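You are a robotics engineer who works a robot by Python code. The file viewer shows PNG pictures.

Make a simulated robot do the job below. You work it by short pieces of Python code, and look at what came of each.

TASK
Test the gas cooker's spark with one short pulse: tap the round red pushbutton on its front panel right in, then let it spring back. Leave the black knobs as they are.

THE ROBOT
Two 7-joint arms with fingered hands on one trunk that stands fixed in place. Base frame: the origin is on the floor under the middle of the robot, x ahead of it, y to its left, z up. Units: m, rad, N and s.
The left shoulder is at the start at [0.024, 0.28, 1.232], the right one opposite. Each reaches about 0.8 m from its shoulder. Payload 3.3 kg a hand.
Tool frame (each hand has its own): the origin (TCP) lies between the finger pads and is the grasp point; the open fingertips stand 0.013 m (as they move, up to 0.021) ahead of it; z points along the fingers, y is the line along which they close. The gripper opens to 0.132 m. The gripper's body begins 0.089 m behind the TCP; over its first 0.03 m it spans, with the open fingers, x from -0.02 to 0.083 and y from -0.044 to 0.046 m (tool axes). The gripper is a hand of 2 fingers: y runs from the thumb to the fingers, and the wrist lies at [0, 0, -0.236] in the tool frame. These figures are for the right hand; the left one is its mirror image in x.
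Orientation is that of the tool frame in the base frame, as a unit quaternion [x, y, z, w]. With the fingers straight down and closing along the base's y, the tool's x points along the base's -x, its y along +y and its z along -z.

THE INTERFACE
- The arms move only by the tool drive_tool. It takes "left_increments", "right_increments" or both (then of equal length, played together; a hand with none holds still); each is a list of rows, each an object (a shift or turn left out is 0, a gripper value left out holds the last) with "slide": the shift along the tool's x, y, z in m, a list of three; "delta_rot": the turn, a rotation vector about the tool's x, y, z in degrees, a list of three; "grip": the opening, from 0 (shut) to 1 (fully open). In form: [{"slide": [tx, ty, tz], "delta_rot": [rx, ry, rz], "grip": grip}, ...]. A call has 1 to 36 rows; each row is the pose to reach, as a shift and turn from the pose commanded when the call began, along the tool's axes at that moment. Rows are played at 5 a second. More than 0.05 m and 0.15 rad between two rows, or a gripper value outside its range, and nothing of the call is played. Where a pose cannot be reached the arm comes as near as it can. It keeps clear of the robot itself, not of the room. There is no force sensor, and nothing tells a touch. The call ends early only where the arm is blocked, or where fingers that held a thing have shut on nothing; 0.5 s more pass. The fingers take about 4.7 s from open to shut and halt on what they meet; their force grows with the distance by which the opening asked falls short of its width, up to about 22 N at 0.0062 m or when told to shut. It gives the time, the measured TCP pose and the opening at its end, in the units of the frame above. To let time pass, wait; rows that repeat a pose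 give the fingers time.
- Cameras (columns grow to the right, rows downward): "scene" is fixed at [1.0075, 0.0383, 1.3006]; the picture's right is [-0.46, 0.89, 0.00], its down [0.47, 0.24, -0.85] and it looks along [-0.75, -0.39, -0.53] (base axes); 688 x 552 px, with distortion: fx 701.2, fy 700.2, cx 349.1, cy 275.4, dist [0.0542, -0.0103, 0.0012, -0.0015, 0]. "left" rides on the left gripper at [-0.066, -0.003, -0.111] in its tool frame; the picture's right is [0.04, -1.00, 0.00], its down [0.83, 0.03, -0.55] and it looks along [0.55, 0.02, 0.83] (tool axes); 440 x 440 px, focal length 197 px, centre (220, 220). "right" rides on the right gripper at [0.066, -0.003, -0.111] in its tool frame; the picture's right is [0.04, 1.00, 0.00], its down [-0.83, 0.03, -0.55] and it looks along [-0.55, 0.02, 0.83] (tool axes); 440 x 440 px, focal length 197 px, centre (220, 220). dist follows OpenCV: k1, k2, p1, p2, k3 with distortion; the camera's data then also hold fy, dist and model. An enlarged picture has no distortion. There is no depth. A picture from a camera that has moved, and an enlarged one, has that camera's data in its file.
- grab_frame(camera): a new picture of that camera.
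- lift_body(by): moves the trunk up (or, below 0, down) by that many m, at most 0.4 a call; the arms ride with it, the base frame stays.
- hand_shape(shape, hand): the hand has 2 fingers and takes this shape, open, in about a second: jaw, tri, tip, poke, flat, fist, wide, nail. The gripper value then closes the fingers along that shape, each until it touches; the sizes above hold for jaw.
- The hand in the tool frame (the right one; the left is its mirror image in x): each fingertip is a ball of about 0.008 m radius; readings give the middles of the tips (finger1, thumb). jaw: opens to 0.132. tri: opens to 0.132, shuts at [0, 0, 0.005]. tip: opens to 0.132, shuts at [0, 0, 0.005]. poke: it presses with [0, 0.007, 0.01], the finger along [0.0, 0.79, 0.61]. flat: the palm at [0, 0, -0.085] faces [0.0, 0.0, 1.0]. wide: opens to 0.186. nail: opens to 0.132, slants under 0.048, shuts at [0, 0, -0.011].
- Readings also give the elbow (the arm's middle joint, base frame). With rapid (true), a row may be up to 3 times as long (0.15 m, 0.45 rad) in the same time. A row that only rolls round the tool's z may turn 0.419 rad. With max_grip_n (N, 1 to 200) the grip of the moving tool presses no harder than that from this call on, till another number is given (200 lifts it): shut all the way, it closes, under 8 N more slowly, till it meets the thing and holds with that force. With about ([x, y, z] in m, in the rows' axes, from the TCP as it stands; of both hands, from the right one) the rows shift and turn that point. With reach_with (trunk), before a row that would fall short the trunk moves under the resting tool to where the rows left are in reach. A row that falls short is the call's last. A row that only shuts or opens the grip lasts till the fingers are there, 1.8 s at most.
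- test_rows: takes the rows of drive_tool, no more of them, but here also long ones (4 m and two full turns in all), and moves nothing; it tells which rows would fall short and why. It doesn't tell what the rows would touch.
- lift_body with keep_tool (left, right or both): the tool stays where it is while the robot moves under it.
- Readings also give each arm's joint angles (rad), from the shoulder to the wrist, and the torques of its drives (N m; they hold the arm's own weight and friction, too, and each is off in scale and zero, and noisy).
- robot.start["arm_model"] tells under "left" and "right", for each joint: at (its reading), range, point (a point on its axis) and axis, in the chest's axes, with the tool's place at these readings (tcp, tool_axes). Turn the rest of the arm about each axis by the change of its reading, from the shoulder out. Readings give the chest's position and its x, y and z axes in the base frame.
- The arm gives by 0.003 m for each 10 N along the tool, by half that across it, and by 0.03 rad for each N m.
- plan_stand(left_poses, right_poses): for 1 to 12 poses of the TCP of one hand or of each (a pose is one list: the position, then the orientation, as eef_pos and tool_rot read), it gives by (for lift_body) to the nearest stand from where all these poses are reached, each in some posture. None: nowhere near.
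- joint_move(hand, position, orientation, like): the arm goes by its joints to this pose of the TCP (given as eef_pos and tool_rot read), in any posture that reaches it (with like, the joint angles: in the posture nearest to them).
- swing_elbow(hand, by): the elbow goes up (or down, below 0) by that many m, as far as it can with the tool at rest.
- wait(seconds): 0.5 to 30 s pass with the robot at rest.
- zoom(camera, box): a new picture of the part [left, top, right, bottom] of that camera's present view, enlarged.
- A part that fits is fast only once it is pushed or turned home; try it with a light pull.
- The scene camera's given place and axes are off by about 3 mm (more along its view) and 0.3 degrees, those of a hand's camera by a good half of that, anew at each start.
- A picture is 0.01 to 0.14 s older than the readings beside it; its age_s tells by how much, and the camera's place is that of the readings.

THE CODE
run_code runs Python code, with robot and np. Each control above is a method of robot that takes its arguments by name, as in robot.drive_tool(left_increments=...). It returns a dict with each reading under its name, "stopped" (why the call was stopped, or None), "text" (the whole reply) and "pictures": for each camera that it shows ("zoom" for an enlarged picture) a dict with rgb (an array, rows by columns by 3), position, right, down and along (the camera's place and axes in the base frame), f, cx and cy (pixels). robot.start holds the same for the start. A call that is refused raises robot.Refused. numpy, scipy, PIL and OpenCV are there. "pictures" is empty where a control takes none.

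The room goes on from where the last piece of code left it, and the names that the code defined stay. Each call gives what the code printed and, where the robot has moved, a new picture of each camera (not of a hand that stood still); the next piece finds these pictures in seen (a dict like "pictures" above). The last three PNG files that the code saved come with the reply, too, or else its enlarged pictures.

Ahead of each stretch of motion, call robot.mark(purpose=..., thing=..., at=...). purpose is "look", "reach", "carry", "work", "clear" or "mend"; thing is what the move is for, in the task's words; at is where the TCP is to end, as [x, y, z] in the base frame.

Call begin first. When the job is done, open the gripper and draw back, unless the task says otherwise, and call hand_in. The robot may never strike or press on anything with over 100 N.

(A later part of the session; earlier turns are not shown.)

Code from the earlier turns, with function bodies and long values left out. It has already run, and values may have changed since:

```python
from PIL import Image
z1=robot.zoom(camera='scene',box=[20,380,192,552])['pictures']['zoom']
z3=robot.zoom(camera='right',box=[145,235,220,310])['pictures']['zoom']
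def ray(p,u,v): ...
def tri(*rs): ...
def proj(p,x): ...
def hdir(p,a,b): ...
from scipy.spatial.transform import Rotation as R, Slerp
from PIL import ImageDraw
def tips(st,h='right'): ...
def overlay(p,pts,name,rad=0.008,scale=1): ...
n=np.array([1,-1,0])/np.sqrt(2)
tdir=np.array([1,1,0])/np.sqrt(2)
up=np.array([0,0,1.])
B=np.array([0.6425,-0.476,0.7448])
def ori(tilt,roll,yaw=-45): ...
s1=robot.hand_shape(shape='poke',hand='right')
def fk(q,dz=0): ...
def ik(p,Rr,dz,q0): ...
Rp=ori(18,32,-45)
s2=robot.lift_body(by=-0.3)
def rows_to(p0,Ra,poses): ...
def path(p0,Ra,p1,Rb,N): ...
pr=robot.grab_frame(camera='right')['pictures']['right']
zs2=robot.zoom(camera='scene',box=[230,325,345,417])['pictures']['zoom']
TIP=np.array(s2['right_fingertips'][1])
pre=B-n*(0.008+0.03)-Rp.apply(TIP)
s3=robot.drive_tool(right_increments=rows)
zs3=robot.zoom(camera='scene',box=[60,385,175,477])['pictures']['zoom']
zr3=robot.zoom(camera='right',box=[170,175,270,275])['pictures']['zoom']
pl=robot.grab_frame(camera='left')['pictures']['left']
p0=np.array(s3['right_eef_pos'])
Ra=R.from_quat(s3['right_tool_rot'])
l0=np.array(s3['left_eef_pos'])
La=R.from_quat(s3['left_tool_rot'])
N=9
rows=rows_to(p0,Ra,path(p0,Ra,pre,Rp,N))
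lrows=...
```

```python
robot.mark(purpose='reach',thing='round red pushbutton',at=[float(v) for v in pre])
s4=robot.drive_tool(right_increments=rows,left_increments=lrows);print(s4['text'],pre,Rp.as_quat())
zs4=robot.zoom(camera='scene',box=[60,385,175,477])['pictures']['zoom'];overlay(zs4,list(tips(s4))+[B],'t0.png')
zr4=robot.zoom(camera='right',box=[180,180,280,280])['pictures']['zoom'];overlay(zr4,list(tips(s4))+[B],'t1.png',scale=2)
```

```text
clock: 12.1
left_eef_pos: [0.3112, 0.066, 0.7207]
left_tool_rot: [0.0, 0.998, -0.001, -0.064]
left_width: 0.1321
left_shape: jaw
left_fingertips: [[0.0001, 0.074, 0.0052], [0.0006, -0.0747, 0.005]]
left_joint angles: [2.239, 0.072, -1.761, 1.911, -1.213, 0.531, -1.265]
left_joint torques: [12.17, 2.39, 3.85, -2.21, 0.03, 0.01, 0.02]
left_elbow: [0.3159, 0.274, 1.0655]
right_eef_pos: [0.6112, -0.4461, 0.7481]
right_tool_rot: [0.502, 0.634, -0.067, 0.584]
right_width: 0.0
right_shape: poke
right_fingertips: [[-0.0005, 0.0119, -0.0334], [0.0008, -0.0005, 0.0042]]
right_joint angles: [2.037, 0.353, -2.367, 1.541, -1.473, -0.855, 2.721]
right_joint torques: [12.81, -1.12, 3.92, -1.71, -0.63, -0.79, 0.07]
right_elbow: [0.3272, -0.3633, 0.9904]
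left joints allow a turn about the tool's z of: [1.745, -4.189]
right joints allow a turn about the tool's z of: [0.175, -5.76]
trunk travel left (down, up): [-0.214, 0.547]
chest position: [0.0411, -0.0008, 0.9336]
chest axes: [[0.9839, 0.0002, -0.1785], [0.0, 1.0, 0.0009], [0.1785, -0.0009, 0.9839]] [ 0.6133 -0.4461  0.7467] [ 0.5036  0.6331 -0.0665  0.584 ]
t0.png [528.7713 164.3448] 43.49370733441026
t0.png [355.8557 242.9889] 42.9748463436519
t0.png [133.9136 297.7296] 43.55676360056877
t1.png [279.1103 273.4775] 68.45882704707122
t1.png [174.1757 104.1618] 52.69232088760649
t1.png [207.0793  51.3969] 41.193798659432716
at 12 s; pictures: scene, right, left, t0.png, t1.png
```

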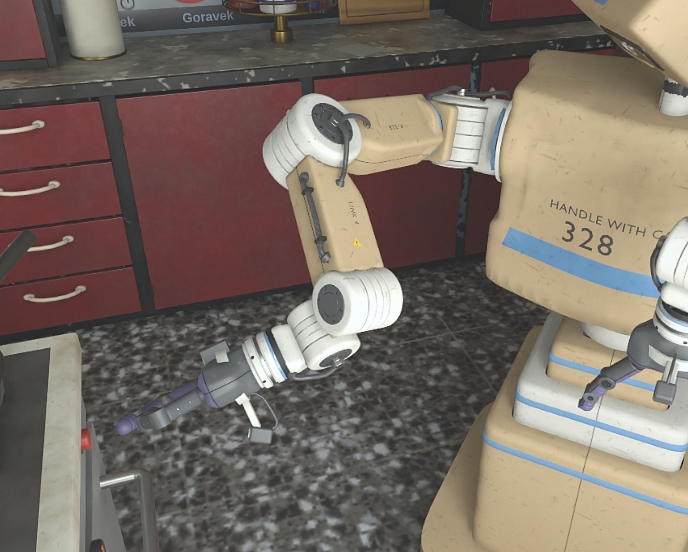

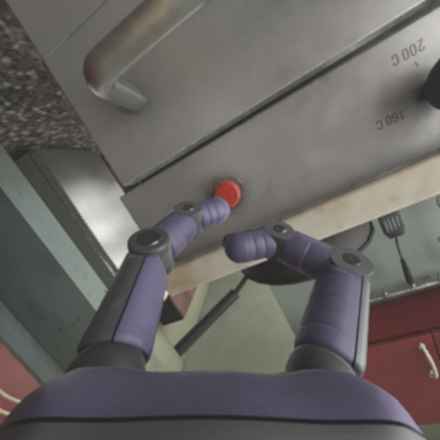

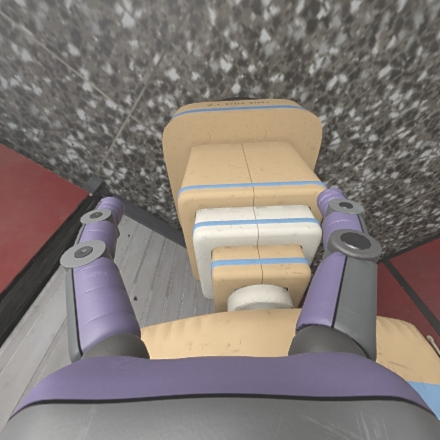

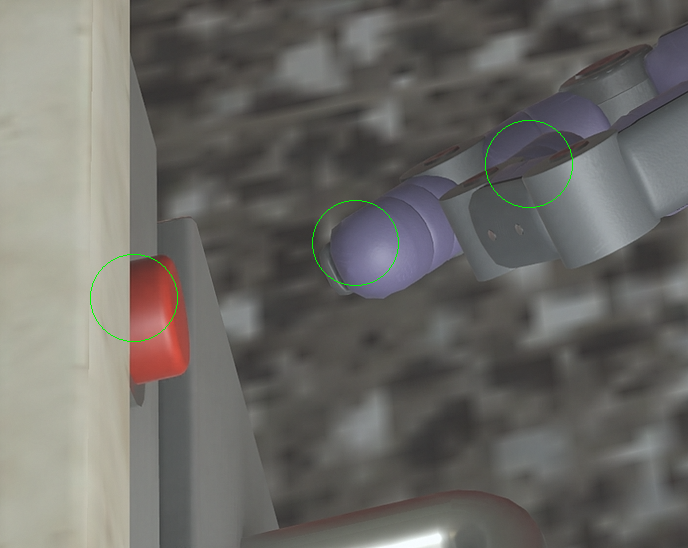

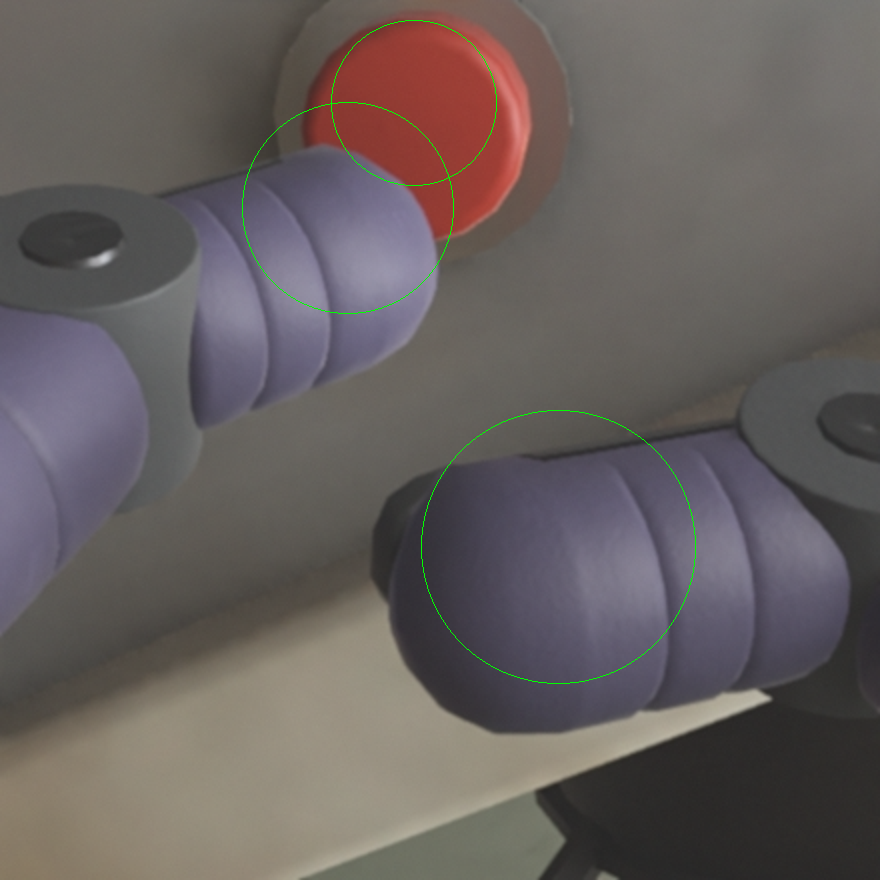

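```python
T,e1=tri(ray(zs4,378,252),ray(zr4,165,128.5));Bv,e2=tri(ray(zs4,177,314),ray(zr4,209,66))
F=np.array([n,tdir,up])
print(T,e1,Bv,e2,'rel n,t,up',F@(Bv-T),'tip vis-read',F@(T-tips(s4)[1]))
Bh,e=tri(ray(z3,214,194),ray(zr4,209,66));print('hand only',Bh,e,F@(Bh-tips(s4)[1]))
zq=robot.zoom(camera='right',box=[190,155,265,230])['pictures']['zoom']
def circ(p,cs,name,scale=2):
    im=Image.fromarray(p['rgb']); im=im.resize((im.width*scale,im.height*scale),Image.BICUBIC);d=ImageDraw.Draw(im)
    for c,r,col in cs:
        pts=[tuple(proj(p,c+r*(np.cos(a)*tdir+np.sin(a)*up))*scale) for a in np.linspace(0,2*np.pi,60)];d.line(pts,fill=col)
    return im
cs=[(Bh,0.0108,'lime'),(Bh+n*0.011,0.0112,'yellow'),(Bh+n*0.011,0.015,'cyan')]
circ(zq,cs,'').save('c0.png');circ(z3,cs,'',6).crop((810,840,1590,1620)).save('c1.png')
cs=[(Bv,0.0108,'lime'),(Bv+n*0.011,0.0112,'yellow'),(Bv+n*0.011,0.015,'cyan')]
circ(zs4,cs,'',2).crop((100,300,1000,900)).save('c2.png')
```

```text
[ 0.6108 -0.4456  0.746 ] [np.float64(0.002663216994169611), np.float64(0.002663216994169703)] [ 0.6388 -0.4688  0.7446] [np.float64(0.0028197834391446054), np.float64(0.0028197834391447303)] rel n,t,up [ 0.0363  0.0034 -0.0014] tip vis-read [-0.0043  0.      0.0001]
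hand only [ 0.6422 -0.4754  0.7482] [np.float64(0.001331177625887309), np.float64(0.001331177625887207)] [0.0389 0.0012 0.0023]
at 12 s; pictures: c0.png, c1.png, c2.png
```

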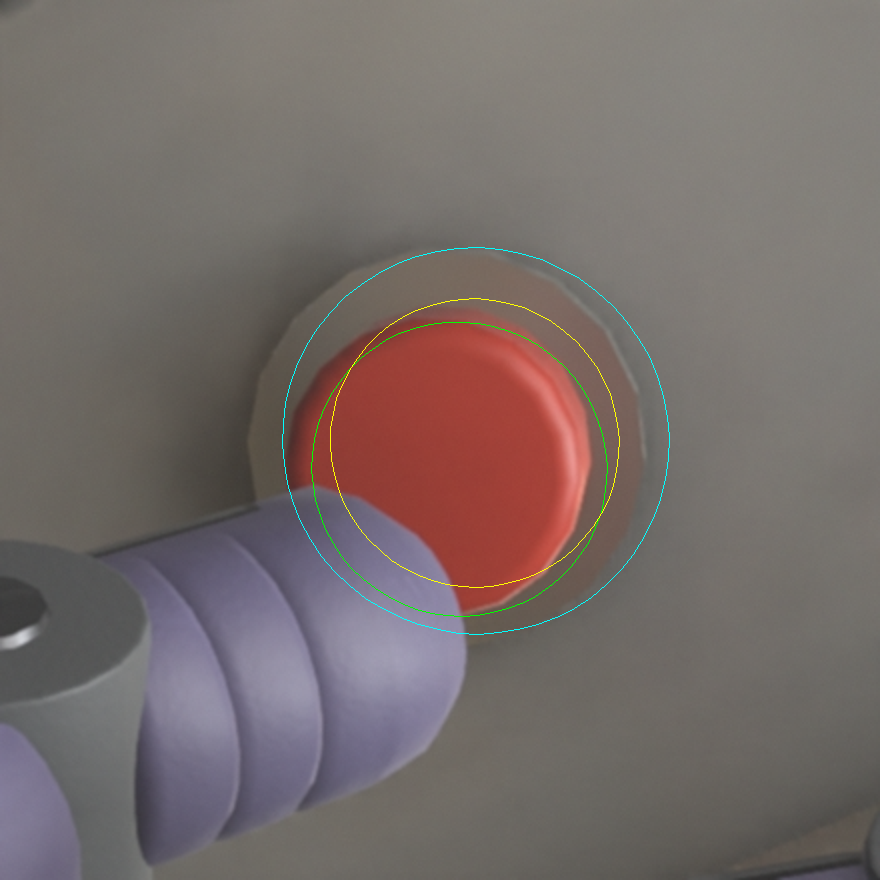

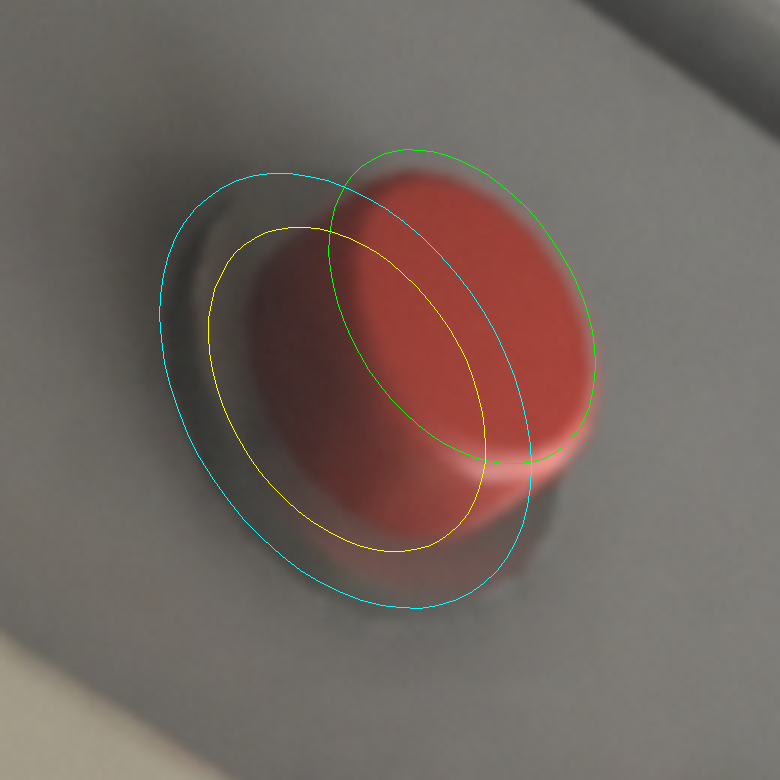

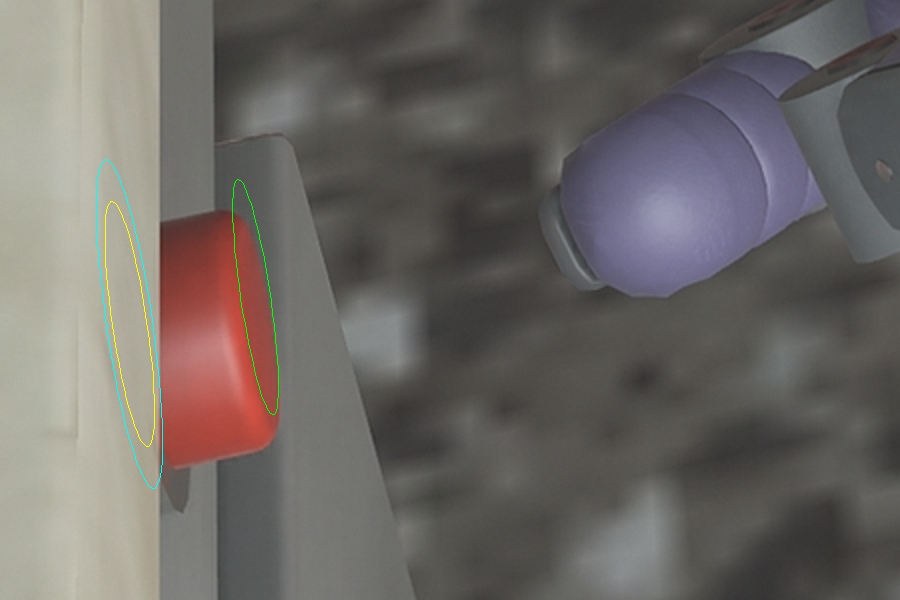

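```python
gap=0.028; lat=tdir*0.0022-up*0.0003
depths=[-0.017,-0.004,0.007,0.0125,0.013,0.011,-0.008,-0.024]
poses=[(pre+lat*min(1,(i+1)/2)+n*(gap+d),Rp) for i,d in enumerate(depths)]
tap=rows_to(pre,Rp,poses)
print(robot.test_rows(right_increments=tap)['text'])
print(robot.test_rows(right_increments=tap[:5])['text'])
# clearance of the folded finger's knuckles behind the pressing tip, along the press
for nm,k,r in [('distal',[0,0.036,-0.022],0.011),('middle',[0,0.057,-0.04],0.012),('thumb knuckle',[0,-0.02,-0.012],0.010)]:
    d=F@Rp.apply(np.array(k)-TIP);print(nm,d,'behind tip front by',0.008-d[0]-r)
```

```text
every row is in reach
right fingertips at the last pose, as now bent (base frame): [[0.603, -0.418, 0.764], [0.62, -0.449, 0.746]]
every row is in reach
right fingertips at the last pose, as now bent (base frame): [[0.629, -0.444, 0.764], [0.646, -0.475, 0.746]]
distal [-0.0188  0.031   0.0269] behind tip front by 0.01581291299955912
middle [-0.0325  0.0489  0.043 ] behind tip front by 0.028493095068682587
thumb knuckle [-0.0185 -0.0164 -0.0044] behind tip front by 0.01647257510111238
at 12 s; pictures: scene
```

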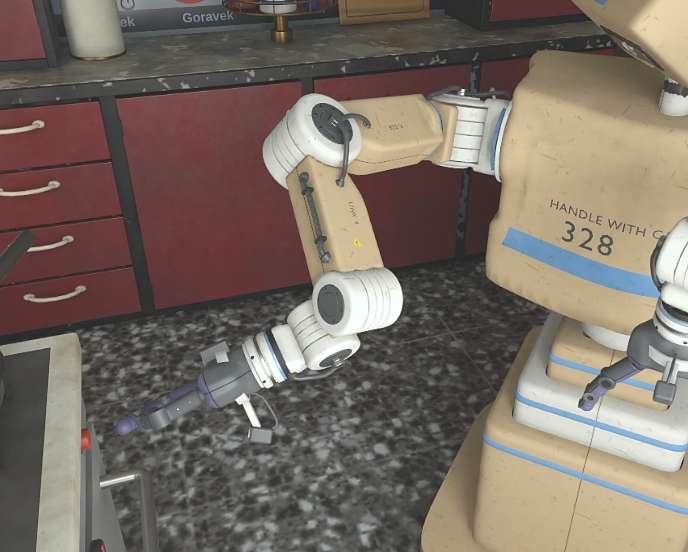

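```python
robot.mark(purpose='work',thing='round red pushbutton',at=[float(v) for v in poses[-1][0]])
s5=robot.drive_tool(right_increments=tap)
if s5['stopped'] and (np.array(s5['right_eef_pos'])-pre)@n>0.02:
    pc=np.array(s5['right_eef_pos']);Rc=R.from_quat(s5['right_tool_rot'])
    robot.mark(purpose='clear',thing='round red pushbutton',at=[float(v) for v in pc-n*0.035])
    s5b=robot.drive_tool(right_increments=rows_to(pc,Rc,[(pc-n*0.02,Rc),(pc-n*0.035,Rc)]));print(s5b['text'])
print(s5['text'],poses[-1][0])
zs5=robot.zoom(camera='scene',box=[60,385,175,477])['pictures']['zoom'];Image.fromarray(zs5['rgb']).save('t0.png')
zr5=robot.zoom(camera='right',box=[180,150,280,250])['pictures']['zoom'];Image.fromarray(zr5['rgb']).save('t1.png')
```

```text
clock: 14.2
left_eef_pos: [0.313, 0.0664, 0.7186]
left_tool_rot: [0.0, 0.998, -0.001, -0.064]
left_width: 0.1321
left_shape: jaw
left_fingertips: [[0.0001, 0.074, 0.0052], [0.0006, -0.0747, 0.005]]
left_joint angles: [2.244, 0.073, -1.758, 1.911, -1.216, 0.536, -1.265]
left_joint torques: [13.03, 2.73, 4.09, -2.24, -0.05, 0.21, -0.05]
left_elbow: [0.3169, 0.2761, 1.0641]
right_eef_pos: [0.6174, -0.4478, 0.7465]
right_tool_rot: [0.501, 0.635, -0.066, 0.584]
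right_width: 0.0
right_shape: poke
right_fingertips: [[-0.0005, 0.0119, -0.0334], [-0.0004, -0.0001, 0.0049]]
right_joint angles: [2.028, 0.368, -2.332, 1.517, -1.464, -0.876, 2.674]
right_joint torques: [13.48, -1.17, 4.07, -1.31, -0.59, -0.73, 0.05]
right_elbow: [0.3334, -0.3659, 0.9888]
right joints allow a turn about the tool's z of: [0.349, -5.76]
trunk travel left (down, up): [-0.214, 0.547]
chest position: [0.0427, 0.0006, 0.9329]
chest axes: [[0.9836, 0.0001, -0.1806], [0.0, 1.0, 0.0008], [0.1806, -0.0008, 0.9836]] [ 0.6177 -0.4474  0.7464]
at 14 s; pictures: scene, right, t0.png, t1.png
```

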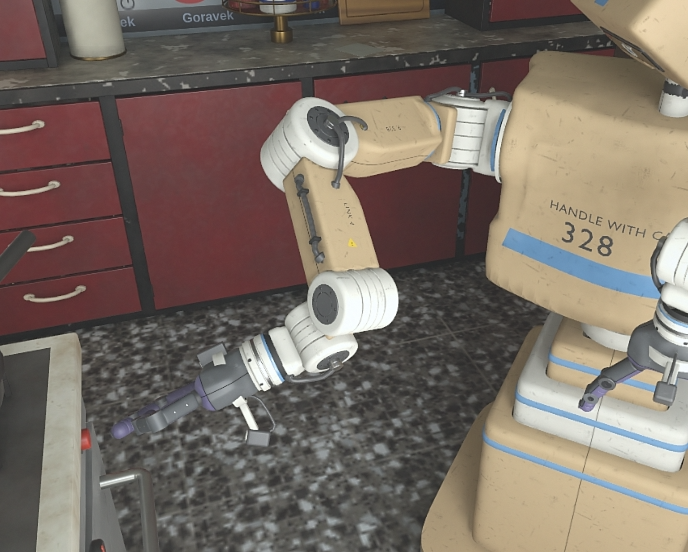

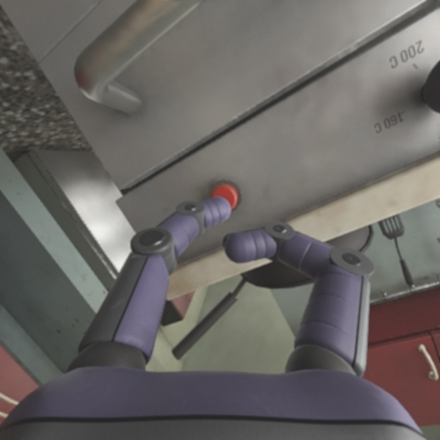

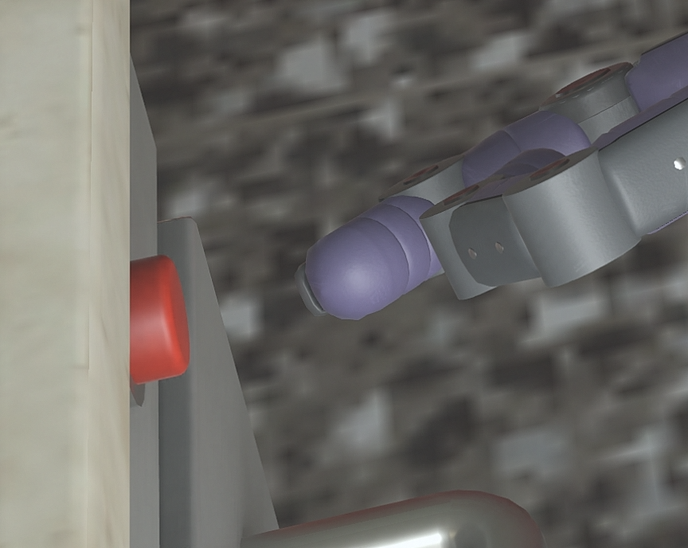

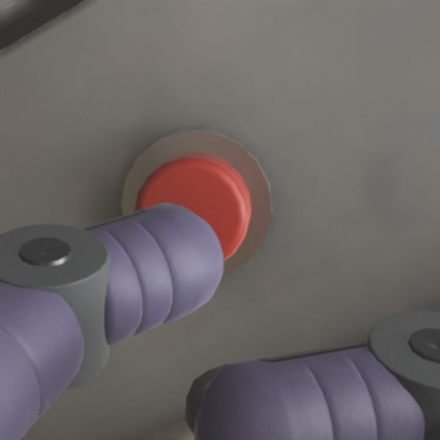

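```python
pc=poses[-1][0]
Rb=Slerp([0,1],R.concatenate([Rp,R.from_quat(s3['right_tool_rot'])]))(0.9)
back=pc-n*0.095-tdir*0.03-up*0.025
rows=rows_to(pc,Rp,path(pc,Rp,back,Rb,8))
t=robot.test_rows(right_increments=rows)['text'];print(t)
if t.startswith('every row'):
    robot.mark(purpose='clear',thing='round red pushbutton',at=[float(v) for v in back])
    s6=robot.drive_tool(right_increments=rows);print(s6['stopped'],s6['right_eef_pos'])
    if not s6['stopped']:
        s7=robot.hand_shape(shape='jaw',hand='right');print(s7['text'])
    a=robot.zoom(camera='right',box=[200,130,440,370])['pictures']['zoom'];Image.fromarray(a['rgb']).save('t1.png')
    a=robot.zoom(camera='scene',box=[20,380,192,552])['pictures']['zoom'];Image.fromarray(np.hstack([z1['rgb'],a['rgb']])).save('t0.png')
```

```text
every row is in reach
right fingertips at the last pose, as now bent (base frame): [[0.514, -0.379, 0.746], [0.532, -0.403, 0.719]]
None [0.5281, -0.4004, 0.7218]
clock: 17.2
left_eef_pos: [0.3132, 0.0662, 0.7187]
left_tool_rot: [0.0, 0.998, -0.001, -0.064]
left_width: 0.1321
left_shape: jaw
left_fingertips: [[0.0001, 0.074, 0.0052], [0.0006, -0.0747, 0.005]]
left_joint angles: [2.243, 0.073, -1.759, 1.909, -1.216, 0.536, -1.267]
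left_joint torques: [12.44, 2.71, 3.52, -2.57, 0.0, 0.11, -0.05]
left_elbow: [0.3169, 0.2761, 1.0641]
right_eef_pos: [0.5282, -0.4007, 0.722]
right_tool_rot: [0.368, 0.827, -0.049, 0.423]
right_width: 0.1293
right_shape: jaw
right_fingertips: [[0.0005, 0.0711, 0.0057], [-0.0005, -0.0717, 0.0063]]
right_joint angles: [2.251, 0.665, -2.258, 2.093, -1.367, -0.675, 2.255]
right_joint torques: [10.54, -2.08, 5.04, -0.31, -0.34, -0.7, 0.02]
right_elbow: [0.2781, -0.4454, 1.0315]
trunk travel left (down, up): [-0.214, 0.547]
chest position: [0.0422, 0.0002, 0.9332]
chest axes: [[0.9837, 0.0002, -0.18], [0.0, 1.0, 0.0012], [0.18, -0.0012, 0.9837]]
at 17 s; pictures: scene, right, t1.png, t0.png
```

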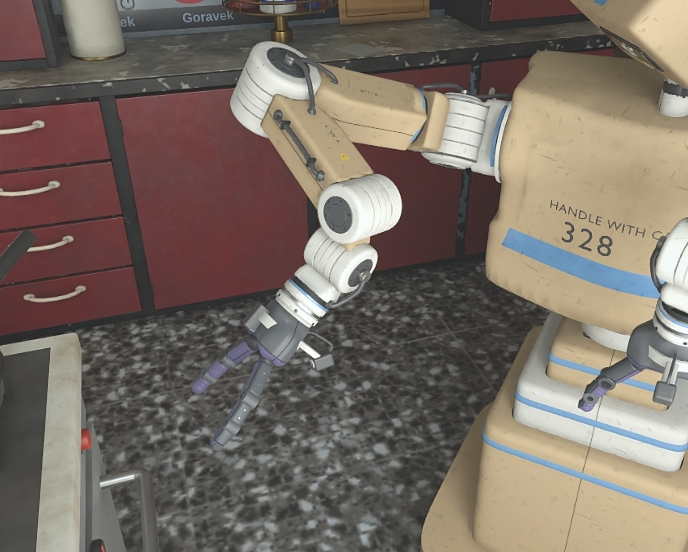

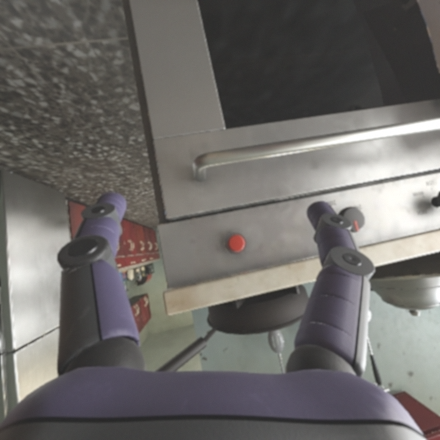

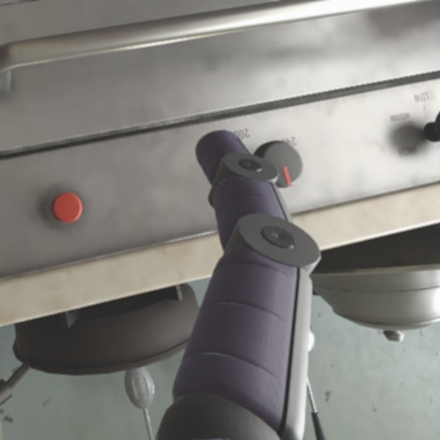

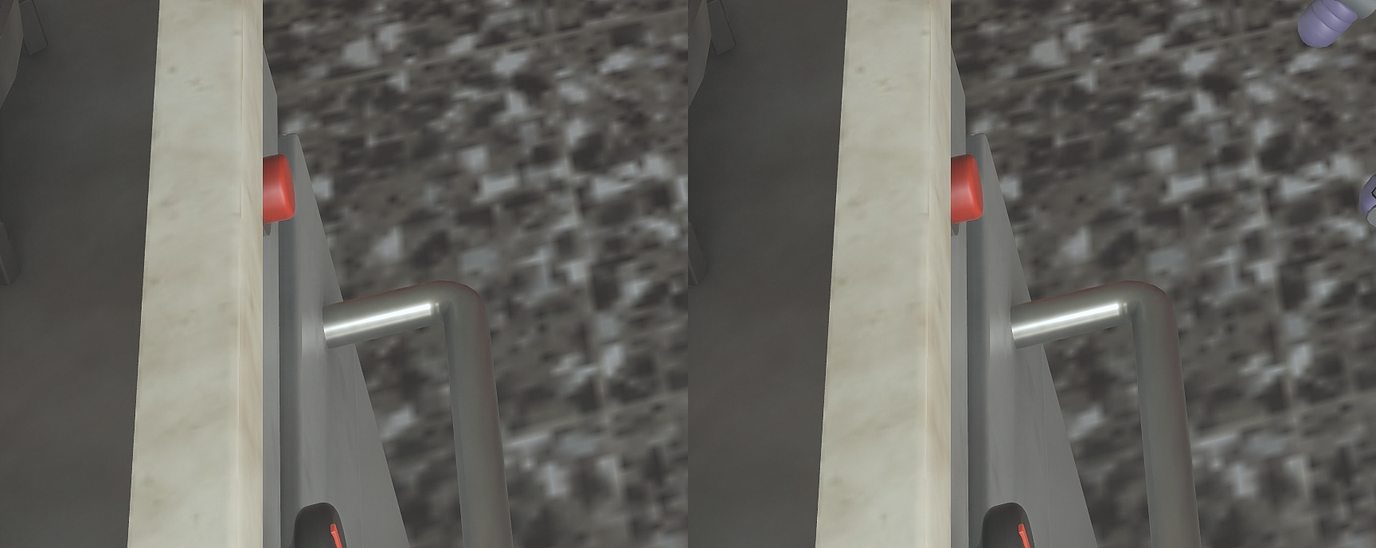

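Request:
hand_in()

```text
Handed in.
```

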